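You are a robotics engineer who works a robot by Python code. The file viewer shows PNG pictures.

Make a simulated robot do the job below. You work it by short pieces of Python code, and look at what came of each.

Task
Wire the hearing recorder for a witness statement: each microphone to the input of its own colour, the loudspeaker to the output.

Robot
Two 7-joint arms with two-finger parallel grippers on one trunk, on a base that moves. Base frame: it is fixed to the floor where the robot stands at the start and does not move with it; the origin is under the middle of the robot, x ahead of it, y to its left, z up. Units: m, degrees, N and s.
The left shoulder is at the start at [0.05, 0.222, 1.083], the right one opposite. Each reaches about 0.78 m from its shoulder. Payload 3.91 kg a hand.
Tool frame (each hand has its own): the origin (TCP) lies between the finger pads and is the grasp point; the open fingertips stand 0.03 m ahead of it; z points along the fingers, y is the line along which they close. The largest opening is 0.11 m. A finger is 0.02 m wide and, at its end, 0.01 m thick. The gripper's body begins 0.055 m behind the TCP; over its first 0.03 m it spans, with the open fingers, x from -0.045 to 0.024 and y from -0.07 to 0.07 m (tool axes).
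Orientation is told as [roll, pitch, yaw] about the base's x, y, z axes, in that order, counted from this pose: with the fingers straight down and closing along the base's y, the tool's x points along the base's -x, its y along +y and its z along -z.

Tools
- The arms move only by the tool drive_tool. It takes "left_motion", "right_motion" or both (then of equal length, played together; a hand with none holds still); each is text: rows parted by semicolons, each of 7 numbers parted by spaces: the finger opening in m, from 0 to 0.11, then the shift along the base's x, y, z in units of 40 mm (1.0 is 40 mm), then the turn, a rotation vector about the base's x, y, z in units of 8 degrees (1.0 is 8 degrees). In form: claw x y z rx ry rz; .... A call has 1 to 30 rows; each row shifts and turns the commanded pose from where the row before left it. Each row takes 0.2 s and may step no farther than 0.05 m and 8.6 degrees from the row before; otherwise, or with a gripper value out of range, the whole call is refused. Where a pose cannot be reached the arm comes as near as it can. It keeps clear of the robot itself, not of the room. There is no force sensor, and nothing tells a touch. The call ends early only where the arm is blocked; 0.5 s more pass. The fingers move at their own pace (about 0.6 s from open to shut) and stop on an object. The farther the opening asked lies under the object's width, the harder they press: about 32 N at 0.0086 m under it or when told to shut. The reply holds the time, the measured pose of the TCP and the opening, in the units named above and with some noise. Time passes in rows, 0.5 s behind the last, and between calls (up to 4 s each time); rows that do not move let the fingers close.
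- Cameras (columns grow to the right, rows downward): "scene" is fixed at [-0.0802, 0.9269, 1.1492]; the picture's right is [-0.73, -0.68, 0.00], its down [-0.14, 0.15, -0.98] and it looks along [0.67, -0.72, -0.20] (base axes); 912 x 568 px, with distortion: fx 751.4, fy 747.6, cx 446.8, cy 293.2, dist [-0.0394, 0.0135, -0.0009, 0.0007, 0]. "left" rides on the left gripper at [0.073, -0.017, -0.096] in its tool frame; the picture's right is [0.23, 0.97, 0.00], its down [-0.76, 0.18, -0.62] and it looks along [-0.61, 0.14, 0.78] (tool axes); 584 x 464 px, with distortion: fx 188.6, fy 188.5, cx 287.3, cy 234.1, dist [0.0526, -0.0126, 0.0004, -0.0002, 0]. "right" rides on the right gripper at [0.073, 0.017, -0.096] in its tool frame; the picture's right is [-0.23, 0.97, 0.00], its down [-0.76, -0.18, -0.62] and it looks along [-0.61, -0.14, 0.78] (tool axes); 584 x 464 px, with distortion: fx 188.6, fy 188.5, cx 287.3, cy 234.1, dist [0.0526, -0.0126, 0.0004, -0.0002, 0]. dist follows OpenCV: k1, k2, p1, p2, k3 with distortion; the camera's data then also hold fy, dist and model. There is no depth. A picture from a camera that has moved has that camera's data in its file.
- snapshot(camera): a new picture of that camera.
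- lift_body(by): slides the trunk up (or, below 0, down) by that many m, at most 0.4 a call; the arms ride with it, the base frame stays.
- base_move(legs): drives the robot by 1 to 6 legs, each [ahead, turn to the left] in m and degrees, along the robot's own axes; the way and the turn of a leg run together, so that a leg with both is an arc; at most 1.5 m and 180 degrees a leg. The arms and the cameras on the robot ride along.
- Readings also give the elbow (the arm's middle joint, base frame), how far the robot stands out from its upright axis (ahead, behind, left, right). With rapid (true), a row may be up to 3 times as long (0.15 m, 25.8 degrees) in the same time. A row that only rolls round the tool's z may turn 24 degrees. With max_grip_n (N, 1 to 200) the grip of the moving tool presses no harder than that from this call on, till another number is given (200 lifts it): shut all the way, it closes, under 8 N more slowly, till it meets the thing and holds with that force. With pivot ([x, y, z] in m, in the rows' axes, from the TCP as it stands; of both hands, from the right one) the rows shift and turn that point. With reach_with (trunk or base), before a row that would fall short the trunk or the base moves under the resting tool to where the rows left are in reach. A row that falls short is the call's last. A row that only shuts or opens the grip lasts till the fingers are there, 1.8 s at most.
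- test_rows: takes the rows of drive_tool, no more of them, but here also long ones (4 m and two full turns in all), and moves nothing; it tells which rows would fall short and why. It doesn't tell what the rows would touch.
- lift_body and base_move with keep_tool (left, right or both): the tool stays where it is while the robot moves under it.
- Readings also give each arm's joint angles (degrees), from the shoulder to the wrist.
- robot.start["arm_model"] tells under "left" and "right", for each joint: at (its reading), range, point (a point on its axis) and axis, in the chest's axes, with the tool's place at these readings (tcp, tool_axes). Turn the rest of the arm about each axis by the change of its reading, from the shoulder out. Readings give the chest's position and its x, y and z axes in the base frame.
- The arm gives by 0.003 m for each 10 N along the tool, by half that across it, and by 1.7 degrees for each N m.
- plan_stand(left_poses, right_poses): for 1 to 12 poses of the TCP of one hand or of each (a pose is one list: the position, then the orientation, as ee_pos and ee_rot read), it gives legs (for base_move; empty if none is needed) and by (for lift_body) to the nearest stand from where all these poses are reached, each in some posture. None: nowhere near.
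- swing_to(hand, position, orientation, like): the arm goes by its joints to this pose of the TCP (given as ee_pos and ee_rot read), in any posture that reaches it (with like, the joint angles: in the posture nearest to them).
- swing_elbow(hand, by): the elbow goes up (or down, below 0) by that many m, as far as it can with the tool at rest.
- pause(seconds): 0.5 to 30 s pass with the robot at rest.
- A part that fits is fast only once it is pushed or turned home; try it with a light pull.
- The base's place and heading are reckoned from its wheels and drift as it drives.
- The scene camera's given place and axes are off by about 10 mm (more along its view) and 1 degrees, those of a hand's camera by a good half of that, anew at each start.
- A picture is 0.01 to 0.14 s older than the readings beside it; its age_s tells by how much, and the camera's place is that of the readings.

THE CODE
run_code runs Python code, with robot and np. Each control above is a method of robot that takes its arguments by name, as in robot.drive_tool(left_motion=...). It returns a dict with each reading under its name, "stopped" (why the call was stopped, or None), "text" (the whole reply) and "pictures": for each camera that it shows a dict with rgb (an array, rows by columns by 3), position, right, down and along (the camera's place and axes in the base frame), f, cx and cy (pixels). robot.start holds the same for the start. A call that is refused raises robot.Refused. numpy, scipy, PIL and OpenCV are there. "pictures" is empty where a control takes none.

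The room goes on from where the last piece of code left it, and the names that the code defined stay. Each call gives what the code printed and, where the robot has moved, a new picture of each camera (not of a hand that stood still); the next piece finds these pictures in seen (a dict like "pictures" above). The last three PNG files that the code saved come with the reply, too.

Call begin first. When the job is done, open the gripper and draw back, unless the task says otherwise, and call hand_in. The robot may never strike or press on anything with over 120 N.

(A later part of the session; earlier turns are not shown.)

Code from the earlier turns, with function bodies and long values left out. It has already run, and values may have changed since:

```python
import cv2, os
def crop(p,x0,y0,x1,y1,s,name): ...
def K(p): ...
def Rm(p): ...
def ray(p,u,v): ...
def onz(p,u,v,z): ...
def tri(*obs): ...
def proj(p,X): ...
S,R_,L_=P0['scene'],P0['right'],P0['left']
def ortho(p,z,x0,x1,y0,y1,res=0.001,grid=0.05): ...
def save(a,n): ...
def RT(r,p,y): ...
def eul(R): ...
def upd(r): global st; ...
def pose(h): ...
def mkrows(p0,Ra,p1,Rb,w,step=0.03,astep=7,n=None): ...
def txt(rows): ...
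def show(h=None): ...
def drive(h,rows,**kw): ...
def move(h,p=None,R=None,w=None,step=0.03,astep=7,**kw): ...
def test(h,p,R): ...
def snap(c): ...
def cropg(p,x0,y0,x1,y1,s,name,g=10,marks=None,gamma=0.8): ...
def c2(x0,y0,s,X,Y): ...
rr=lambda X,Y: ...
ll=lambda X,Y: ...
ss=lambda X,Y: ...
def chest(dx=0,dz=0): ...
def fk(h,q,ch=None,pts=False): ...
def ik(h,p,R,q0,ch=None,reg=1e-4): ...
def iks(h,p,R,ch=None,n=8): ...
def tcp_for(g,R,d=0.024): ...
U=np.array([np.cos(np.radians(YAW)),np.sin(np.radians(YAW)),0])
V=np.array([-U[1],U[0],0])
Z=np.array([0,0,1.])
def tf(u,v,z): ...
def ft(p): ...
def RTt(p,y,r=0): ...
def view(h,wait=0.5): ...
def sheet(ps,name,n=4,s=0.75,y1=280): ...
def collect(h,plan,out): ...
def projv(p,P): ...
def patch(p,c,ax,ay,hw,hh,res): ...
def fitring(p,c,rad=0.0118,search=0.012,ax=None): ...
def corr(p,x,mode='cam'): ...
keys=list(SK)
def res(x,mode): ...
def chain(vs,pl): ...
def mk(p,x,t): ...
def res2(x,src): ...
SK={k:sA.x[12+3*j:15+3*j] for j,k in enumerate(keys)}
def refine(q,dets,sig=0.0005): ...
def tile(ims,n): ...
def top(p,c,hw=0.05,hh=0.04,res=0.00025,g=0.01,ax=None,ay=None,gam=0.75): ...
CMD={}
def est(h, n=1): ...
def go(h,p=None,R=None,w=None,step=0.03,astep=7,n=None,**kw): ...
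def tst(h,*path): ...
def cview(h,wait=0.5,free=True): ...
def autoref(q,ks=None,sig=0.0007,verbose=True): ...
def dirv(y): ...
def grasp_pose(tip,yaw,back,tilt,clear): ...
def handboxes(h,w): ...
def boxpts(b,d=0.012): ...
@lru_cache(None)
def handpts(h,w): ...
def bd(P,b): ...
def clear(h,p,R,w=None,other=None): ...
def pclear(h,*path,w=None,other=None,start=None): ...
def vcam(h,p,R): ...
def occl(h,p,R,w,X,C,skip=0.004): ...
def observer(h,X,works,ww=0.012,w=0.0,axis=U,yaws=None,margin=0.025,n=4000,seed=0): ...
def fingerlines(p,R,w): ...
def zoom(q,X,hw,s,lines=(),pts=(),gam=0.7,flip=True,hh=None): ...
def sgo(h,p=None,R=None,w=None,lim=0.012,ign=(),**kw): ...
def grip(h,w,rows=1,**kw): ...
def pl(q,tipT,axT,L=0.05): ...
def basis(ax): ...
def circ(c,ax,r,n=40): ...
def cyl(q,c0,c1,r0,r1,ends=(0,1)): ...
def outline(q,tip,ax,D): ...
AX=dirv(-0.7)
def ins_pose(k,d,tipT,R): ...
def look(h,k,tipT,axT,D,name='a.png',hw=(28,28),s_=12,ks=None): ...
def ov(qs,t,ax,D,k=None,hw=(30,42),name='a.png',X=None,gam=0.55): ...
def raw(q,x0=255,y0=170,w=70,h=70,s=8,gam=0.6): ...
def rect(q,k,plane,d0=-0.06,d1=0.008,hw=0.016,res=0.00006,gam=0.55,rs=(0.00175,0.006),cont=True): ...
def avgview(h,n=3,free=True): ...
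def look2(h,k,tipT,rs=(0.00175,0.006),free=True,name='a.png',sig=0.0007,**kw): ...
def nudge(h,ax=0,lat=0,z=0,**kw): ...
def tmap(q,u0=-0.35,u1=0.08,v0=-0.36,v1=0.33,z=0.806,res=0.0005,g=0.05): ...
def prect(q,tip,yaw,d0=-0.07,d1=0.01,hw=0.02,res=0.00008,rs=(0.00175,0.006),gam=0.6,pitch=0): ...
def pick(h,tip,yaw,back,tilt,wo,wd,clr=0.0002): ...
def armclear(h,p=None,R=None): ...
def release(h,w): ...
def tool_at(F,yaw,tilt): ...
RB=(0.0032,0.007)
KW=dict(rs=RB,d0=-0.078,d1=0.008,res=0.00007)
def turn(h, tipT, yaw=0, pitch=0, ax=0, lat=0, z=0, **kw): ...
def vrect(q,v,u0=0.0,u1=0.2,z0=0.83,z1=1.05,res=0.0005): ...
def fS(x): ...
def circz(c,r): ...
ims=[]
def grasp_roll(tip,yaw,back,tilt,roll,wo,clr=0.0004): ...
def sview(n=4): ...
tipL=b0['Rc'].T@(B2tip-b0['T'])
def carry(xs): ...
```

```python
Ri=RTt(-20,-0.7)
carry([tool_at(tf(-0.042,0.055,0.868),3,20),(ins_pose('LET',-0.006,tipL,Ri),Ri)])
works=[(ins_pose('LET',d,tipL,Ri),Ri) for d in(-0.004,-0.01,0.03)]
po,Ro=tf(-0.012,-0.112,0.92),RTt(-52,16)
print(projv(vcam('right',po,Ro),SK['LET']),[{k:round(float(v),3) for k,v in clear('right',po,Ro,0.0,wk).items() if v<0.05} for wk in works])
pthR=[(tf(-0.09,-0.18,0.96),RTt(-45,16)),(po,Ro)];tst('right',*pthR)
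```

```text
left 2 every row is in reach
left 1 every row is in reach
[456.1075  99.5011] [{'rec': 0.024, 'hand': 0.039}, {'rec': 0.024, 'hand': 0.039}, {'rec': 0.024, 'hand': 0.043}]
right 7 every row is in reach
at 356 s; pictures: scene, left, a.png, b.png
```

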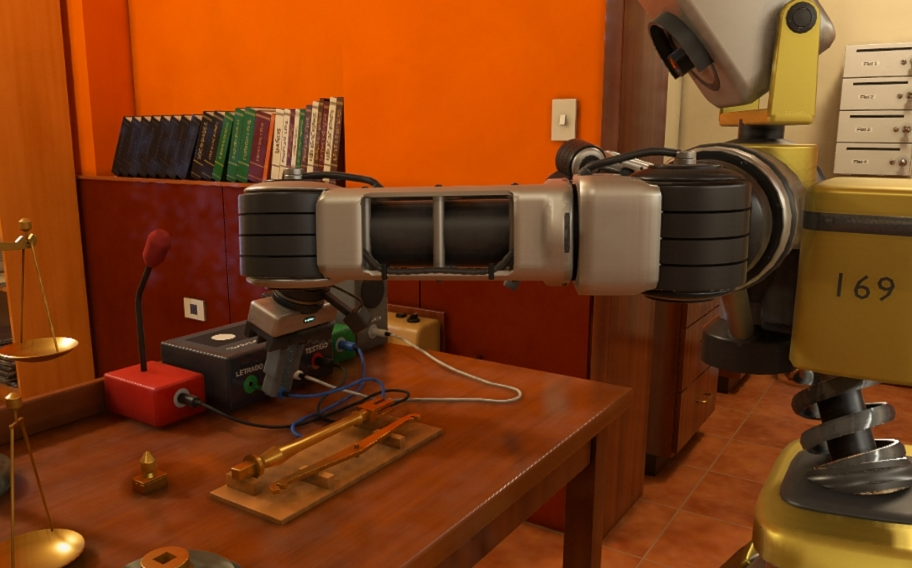

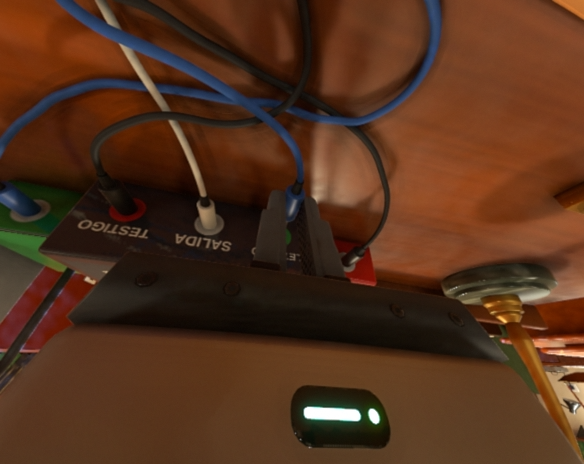

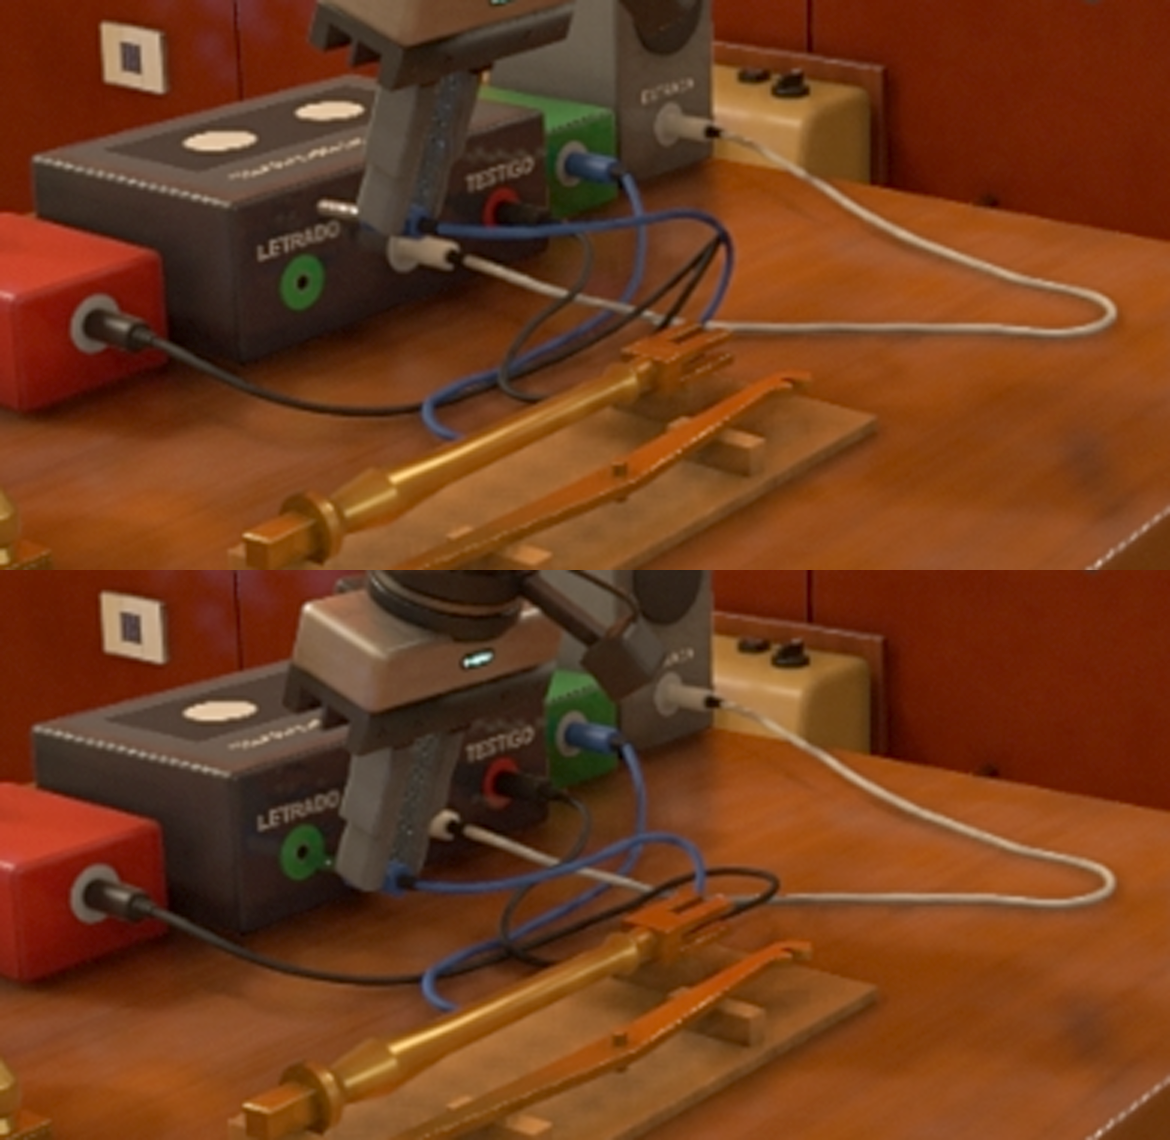

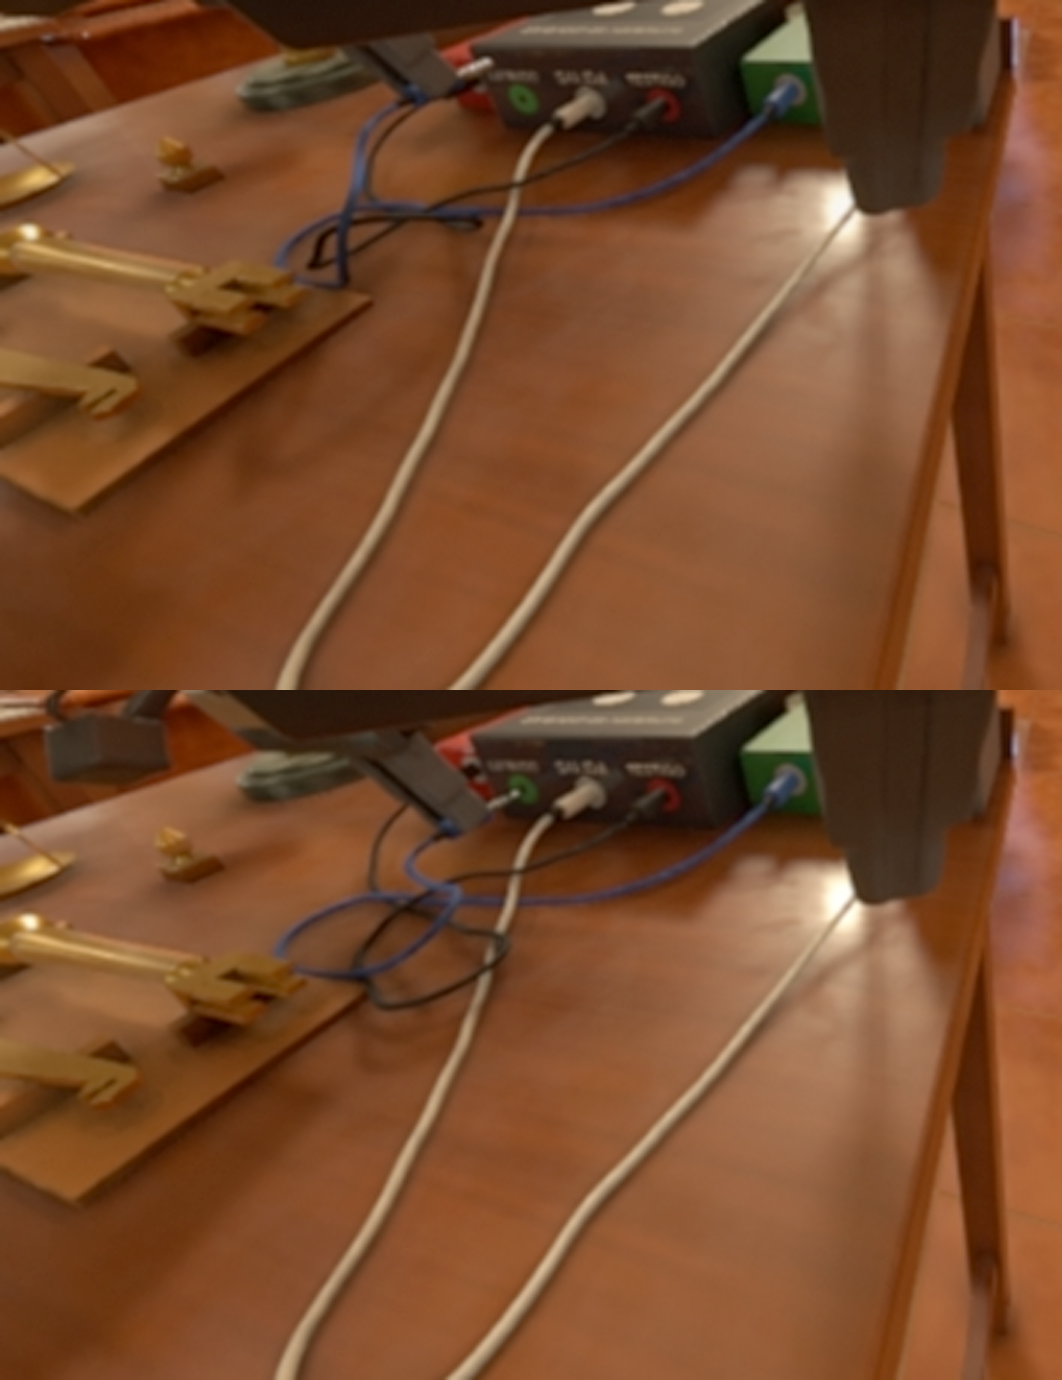

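```python
sgo('right',*pthR[0],lim=0.025);sgo('right',*pthR[1],step=0.015,lim=0.02)
KW['rs']=RB
b,a=look2('left','LET',tipL,**KW)
```

```text
no rings
no rings
tip-socket (ax,lat,z) mm [-5.4 -0.3  0.3] cmd [-6.  0.  0.] w 0.0118 rot err [0.11 0.41 0.25]
at 360 s; pictures: scene, right, a.png
```

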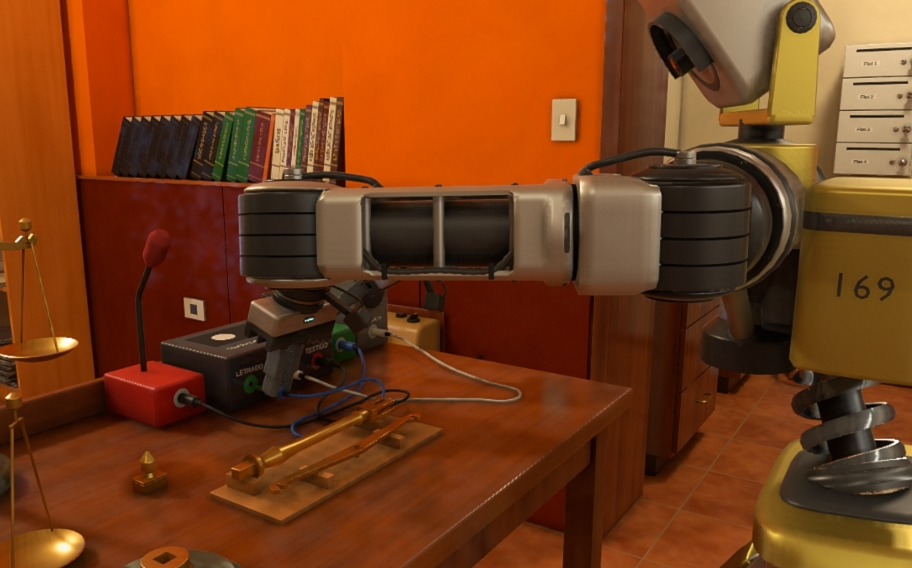

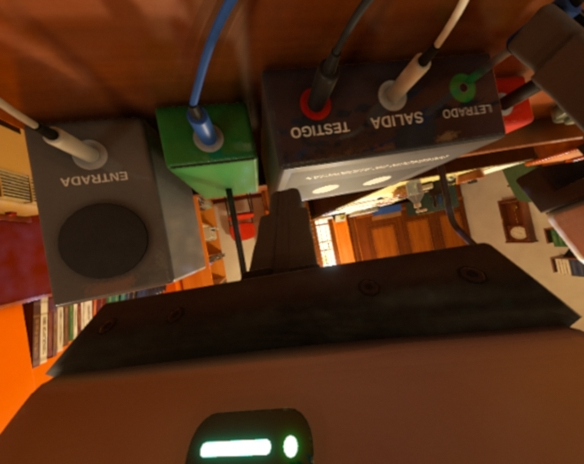

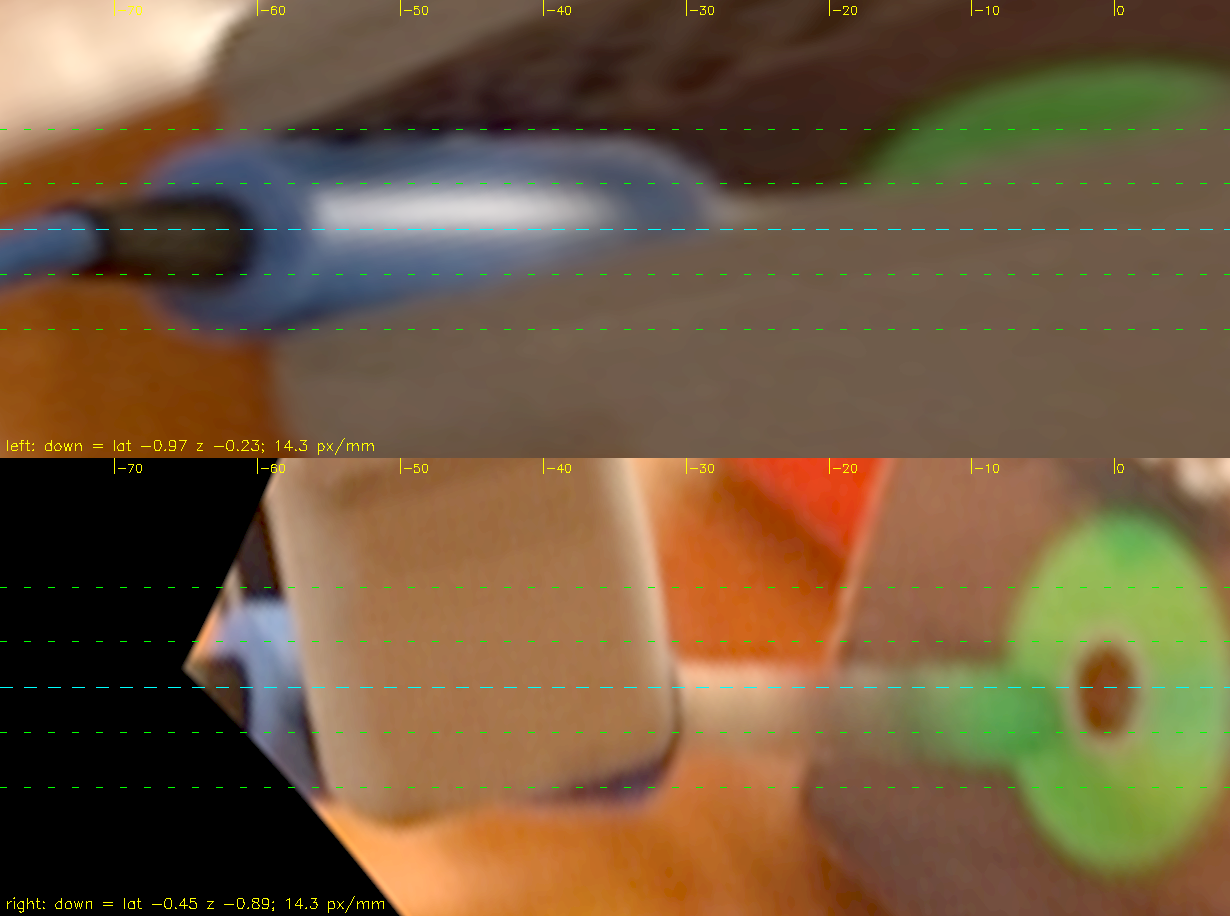

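```python
turn('left',tipL,yaw=-0.9,pitch=1.6,ax=3,lat=-0.3,z=2.1,n=2)
b,a=look2('left','LET',tipL,**KW)
```

```text
no rings
no rings
tip-socket (ax,lat,z) mm [-2.  -0.1  2.4] cmd [-3.  -0.3  2.1] w 0.0118 rot err [-0.1   0.41  0.26]
at 362 s; pictures: scene, a.png
```

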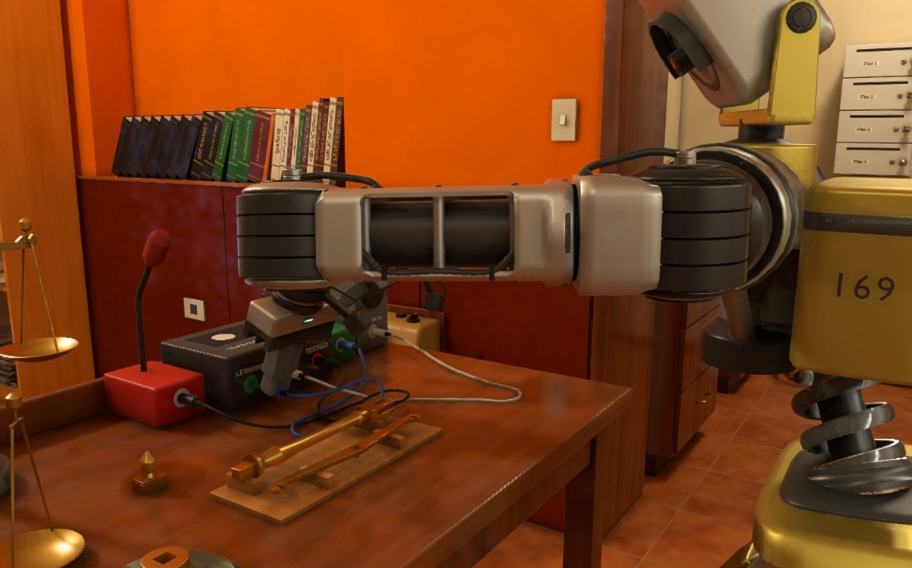

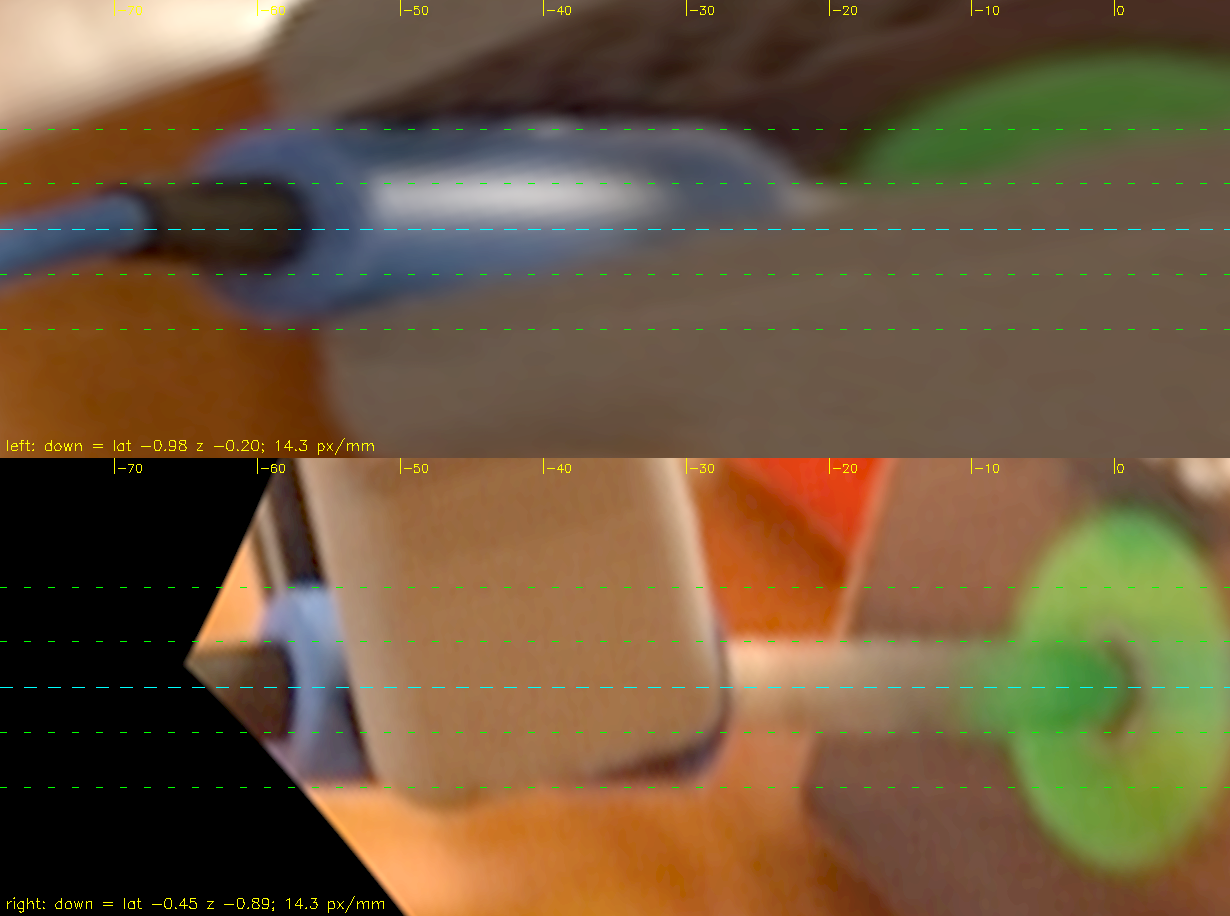

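```python
nudge('left',12,0,0,n=7)
b,a=look2('left','LET',tipL,**KW)
```

```text
no rings
no rings
tip-socket (ax,lat,z) mm [ 9.2 -0.6  2.7] cmd [ 9.  -0.3  2.1] w 0.0118 rot err [-0.08  0.54  0.14]
at 365 s; pictures: scene, left, a.png
```

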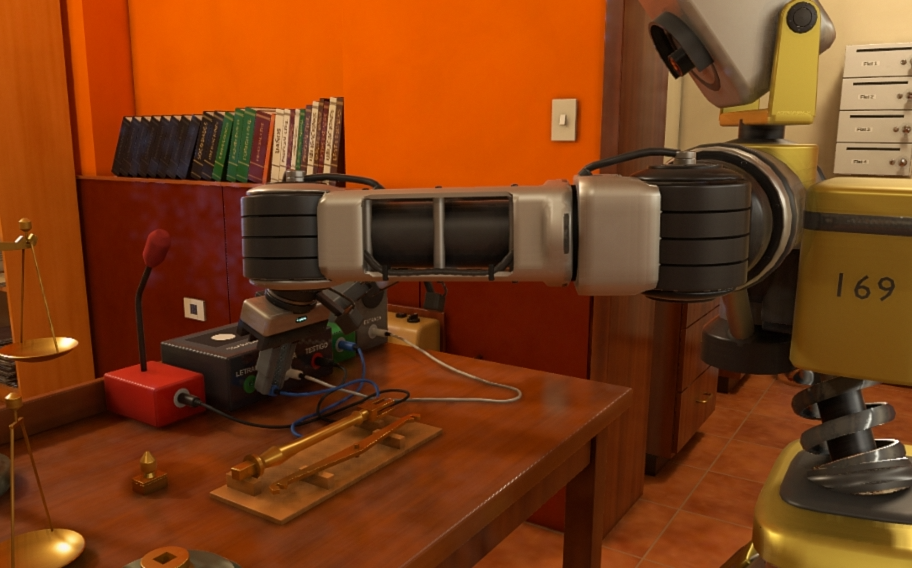

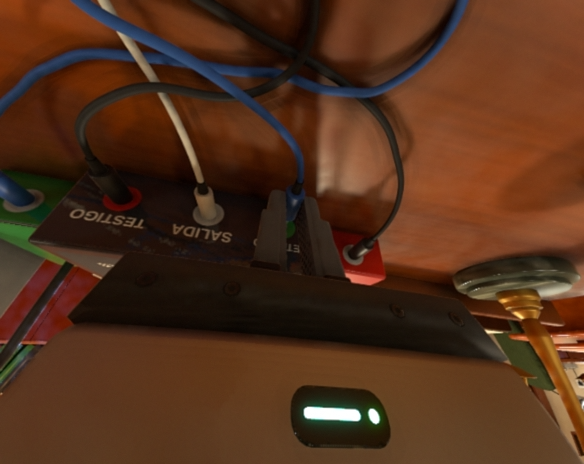

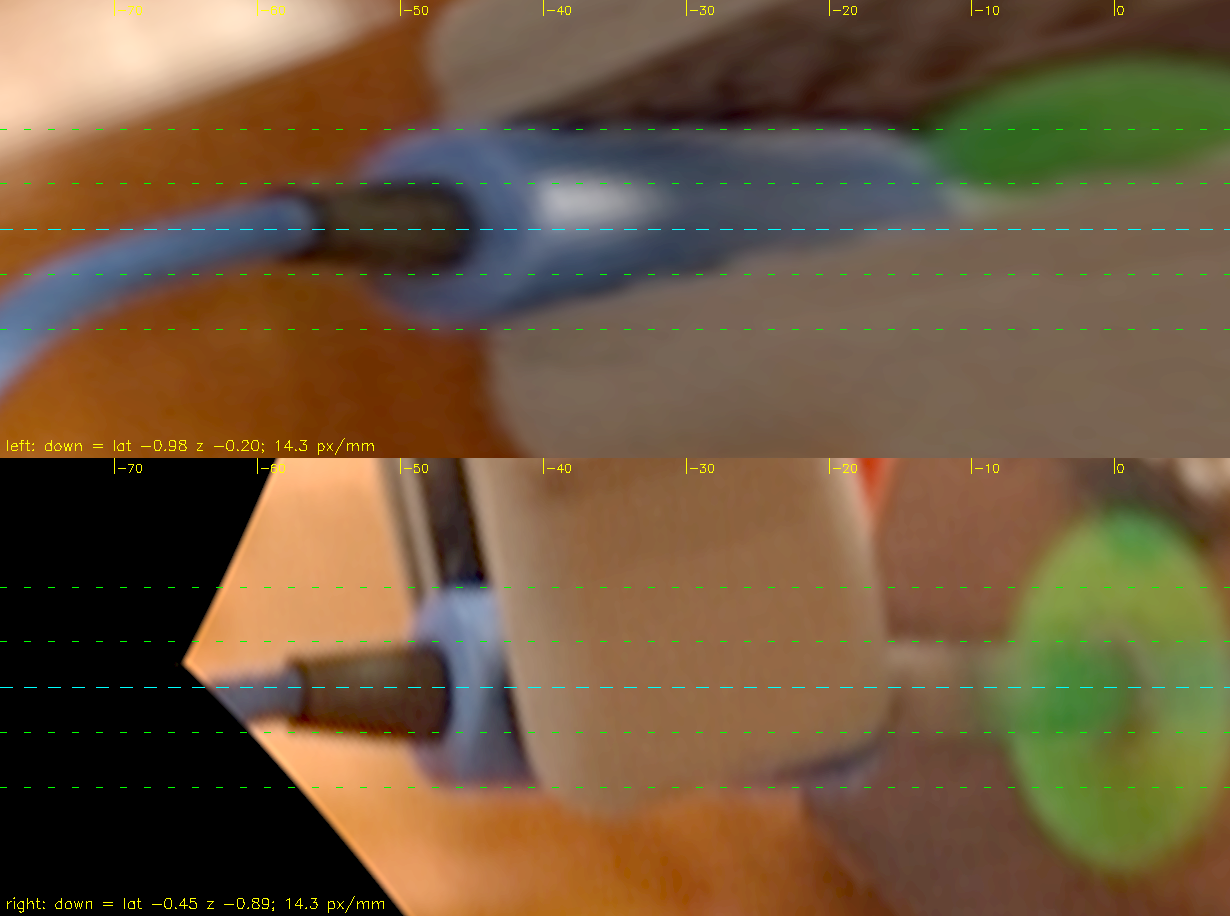

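```python
nudge('left',23.5,0,-0.4,n=13)
b,a1=look2('left','LET',tipL,**KW)
nudge('left',3,0,0,n=3)
b,a2=look2('left','LET',tipL,**KW)
save(np.vstack([rect(x,'LET','side',**KW) for x in(a1,a2)]),'a.png')
```

```text
pose error left [-0.0044 -0.0009  0.0027] 1.2486604705257702
no rings
no rings
tip-socket (ax,lat,z) mm [29.3 -0.3  2.5] cmd [32.5 -0.3  1.7] w 0.0118 rot err [-0.19  1.35  0.34]
pose error left [-0.007  -0.0015  0.0028] 1.8327059755030934
no rings
no rings
tip-socket (ax,lat,z) mm [29.9 -0.3  2. ] cmd [35.5 -0.3  1.7] w 0.0118 rot err [-0.26  1.93  0.26]
at 371 s; pictures: scene, left, a.png
```

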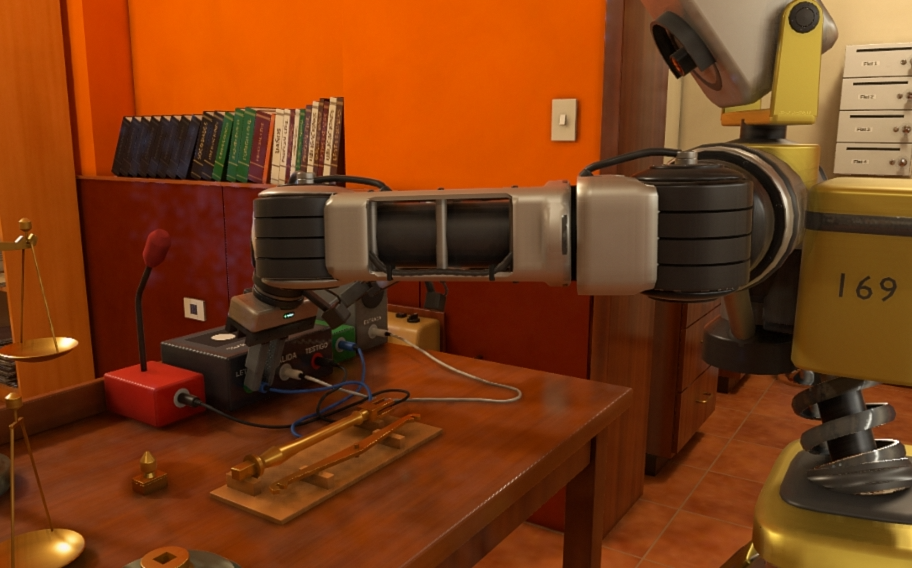

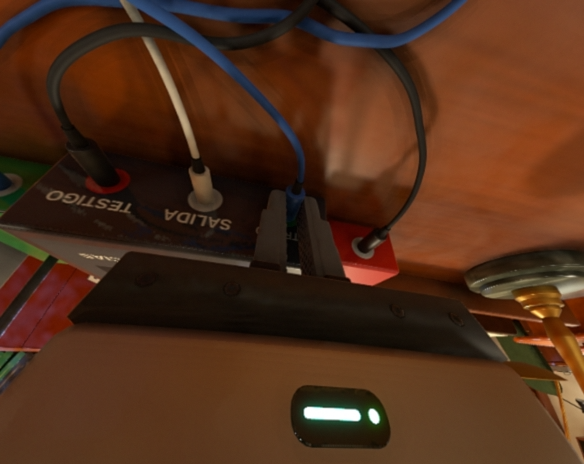

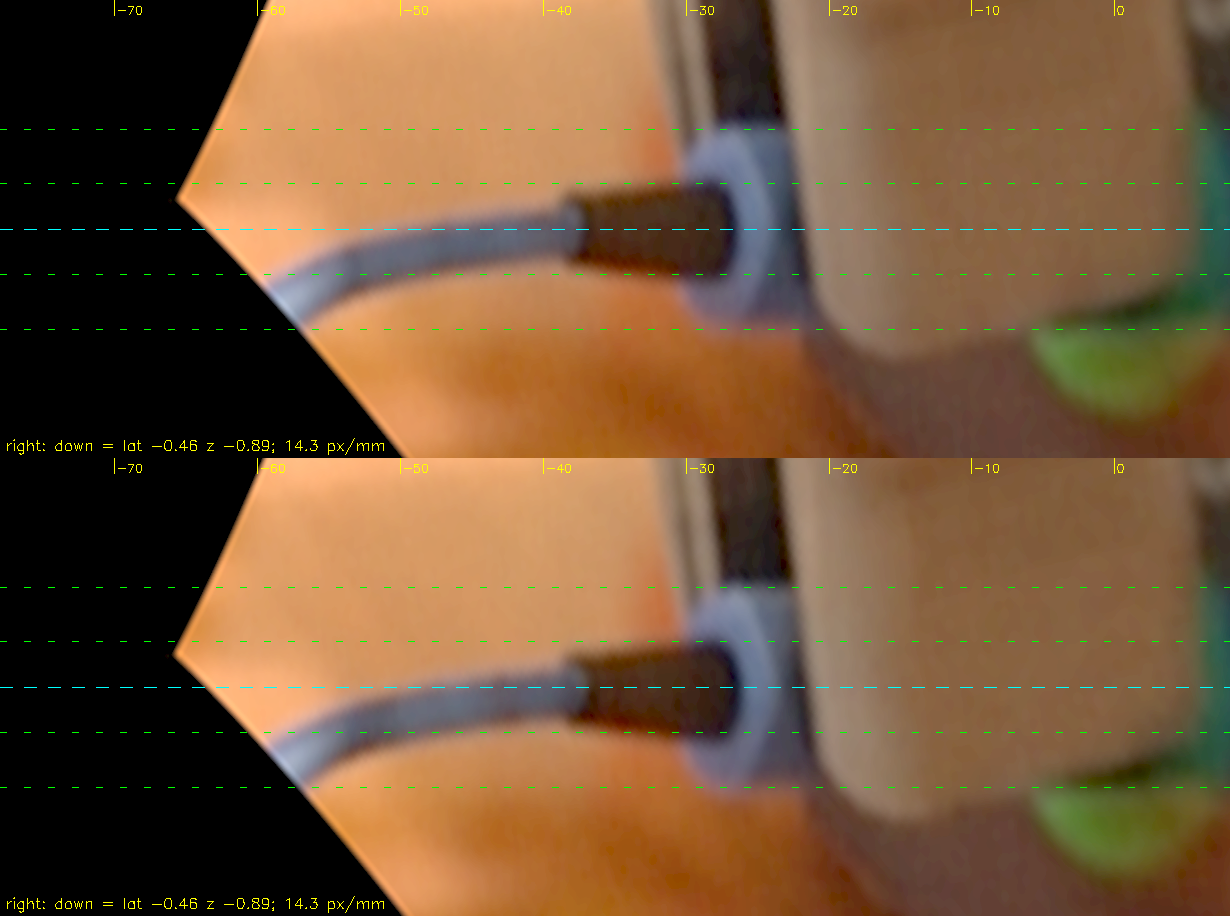

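```python
nudge('left',-8.2,0,0,n=4)
b,a1=look2('left','LET',tipL,**KW)
nudge('left',1.1,0,0)
grip('left',0.027,2);sgo('left',CMD['left'][0]+Z*0.045-AX*0.018,step=0.01,lim=0.003)
a2=avgview('right')
save(np.vstack([rect(x,'LET','side',**KW) for x in(a1,a2)]),'a.png')
p_=(tf(-0.07,0.1,0.96),RTt(-35,-20))
if tst('left',p_): sgo('left',*p_,step=0.015,lim=0.02)
b2=avgview('left');a3=avgview('right')
K2_=dict(d0=-0.05,d1=0.015,res=0.00012,hw=0.017)
ims=[]
for k in keys:
    rs=(0.006,) if k in('SAL','spk') else (0.0067,)
    ims+= [rect(q,k,'side',rs=rs,**K2_) for q in(a3,b2)]
save(tile(ims,2),'b.png')
```

```text
no rings
no rings
tip-socket (ax,lat,z) mm [28.2 -0.3  2.6] cmd [27.3 -0.3  1.7] w 0.0118 rot err [-0.21  0.74  0.2 ]
left 3 every row is in reach
at 378 s; pictures: scene, left, a.png, b.png
```

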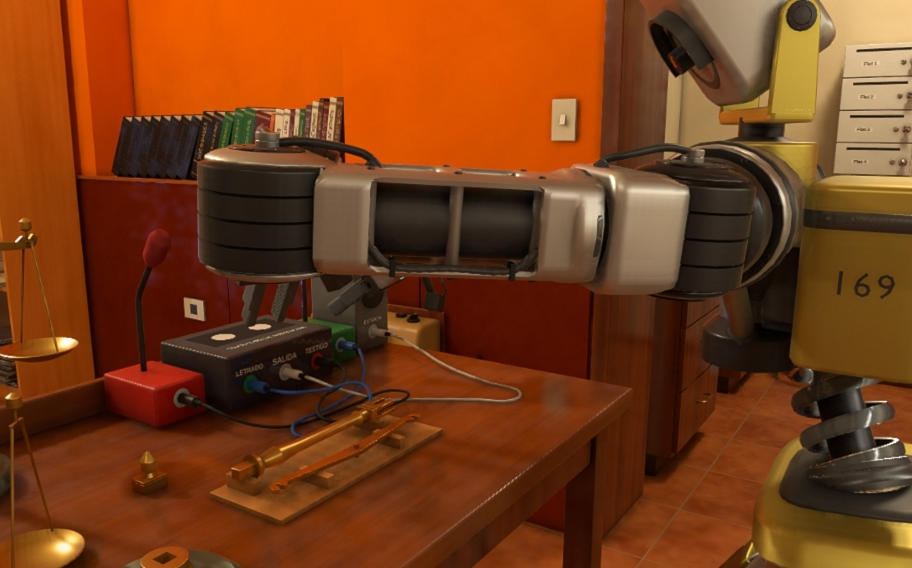

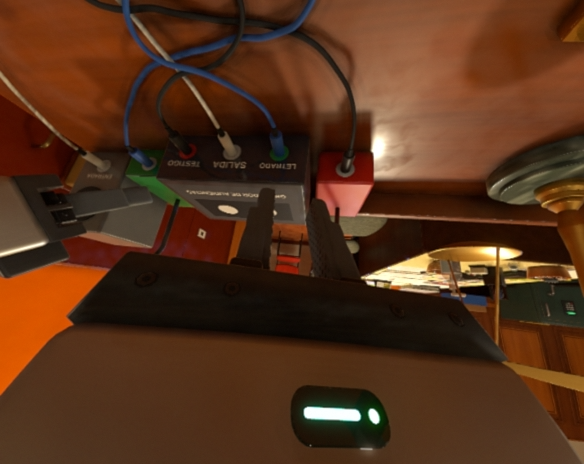

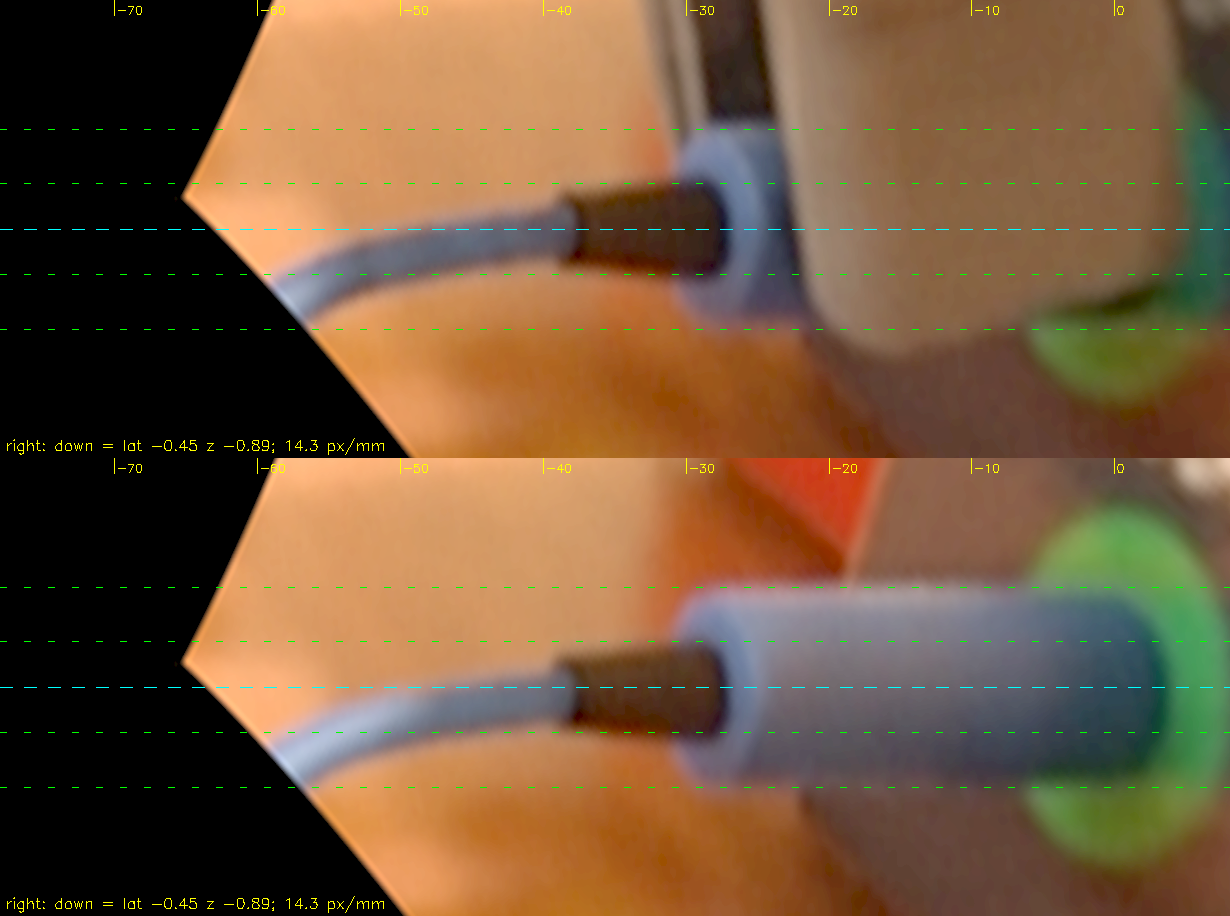

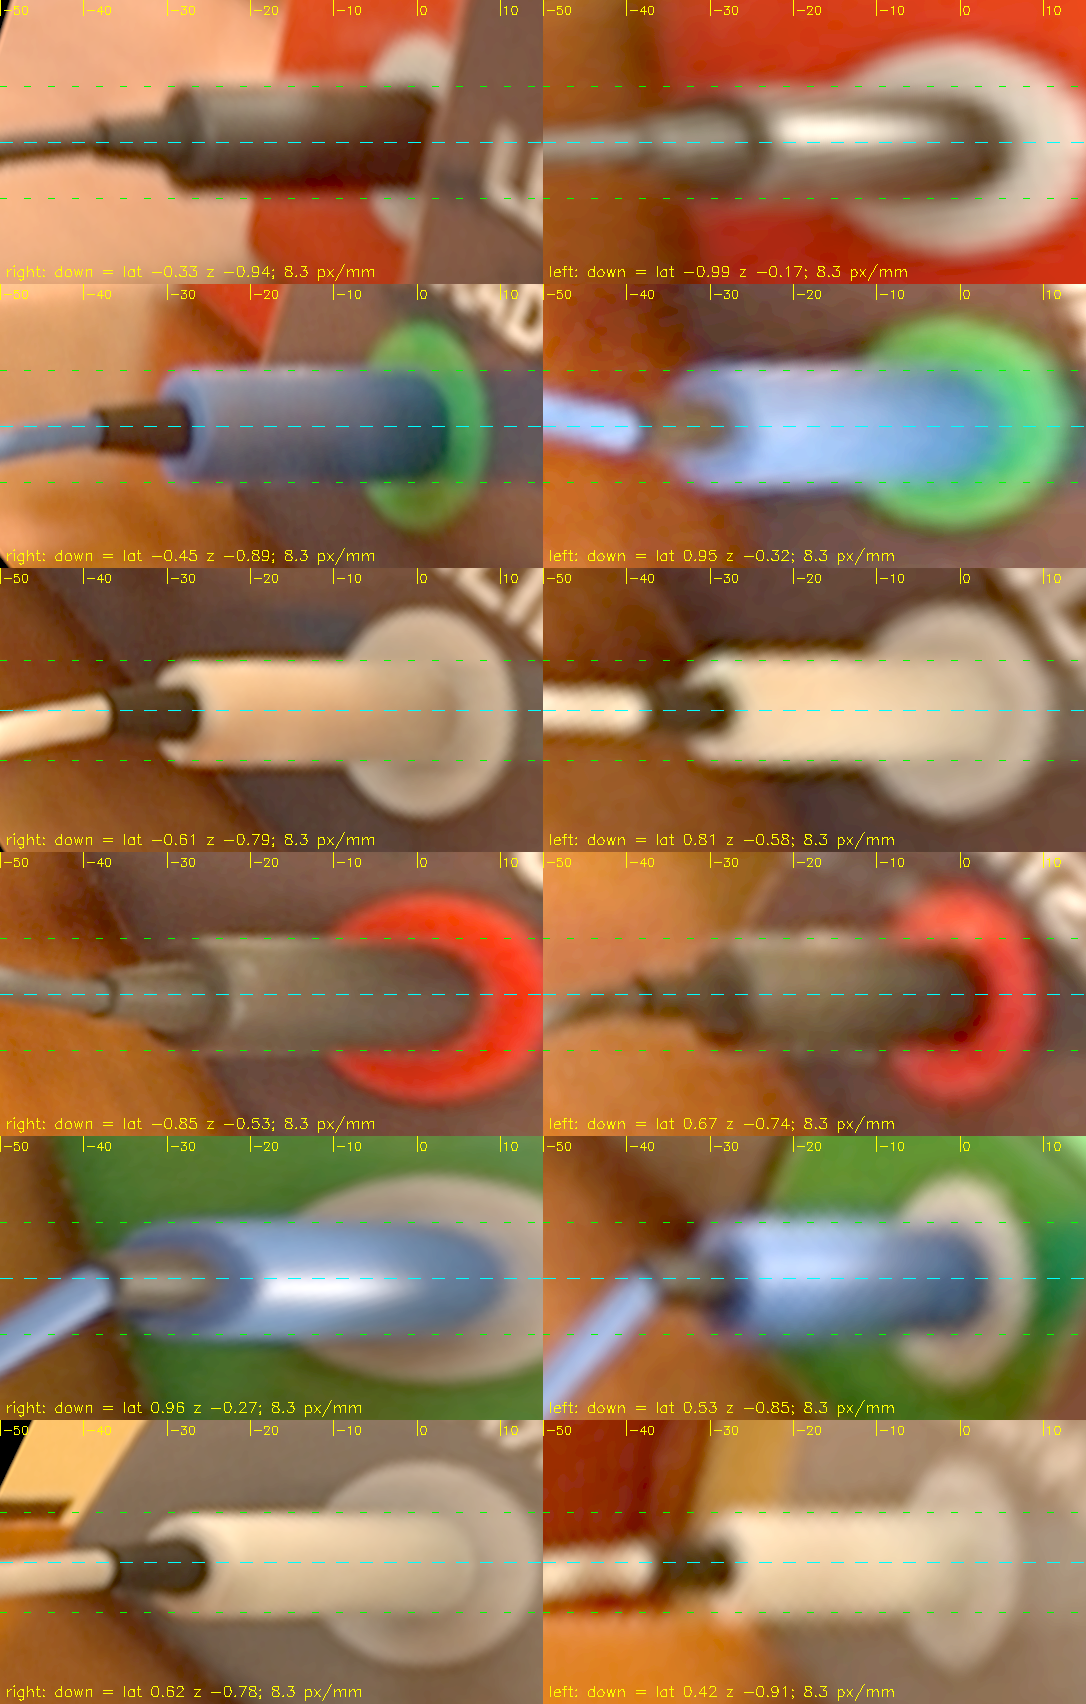

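```python
pR=[(CMD['right'][0]+Z*0.05-U*0.06-V*0.04,CMD['right'][1]),(tf(-0.26,-0.26,1.08),RTt(-25,0))]
pL=[(tf(-0.16,0.11,1.03),RTt(-30,-10)),(tf(-0.26,0.13,1.12),RTt(-25,0))]
if tst('right',*pR):
    sgo('right',*pR[0],lim=0.02);sgo('right',*pR[1],w=0.11,lim=0.03)
if tst('left',*pL):
    sgo('left',*pL[0],lim=0.02);sgo('left',*pL[1],w=0.11,lim=0.03)
upd(robot.pause(seconds=3));show()
sf=sview();b=avgview('left');a=avgview('right')
f=lambda q:cv2.resize(q['rgb'][195:568,0:560],None,fx=2,fy=2,interpolation=cv2.INTER_CUBIC)
save((255*(np.vstack([f(S),f(sf)])/255.)**0.8).astype(np.uint8),'a.png')
save(tmap(b),'b.png')
```

```text
right 7 every row is in reach
left 6 every row is in reach
left [0.4562, 0.4351, 1.1218] [0.3, -24.6, 9.9] w 0.1096 q [121.2, 54.5, -77.2, 125.0, 103.8, -102.8, 72.6] elb [0.27, 0.6688, 1.1875]
right [0.521, 0.051, 1.0813] [0.1, -25.0, 9.9] w 0.1098 q [105.4, 56.5, -66.5, 131.5, -83.7, 105.0, -105.2] elb [0.4341, -0.2315, 1.1423]
at 388 s; pictures: scene, right, left, a.png, b.png
```

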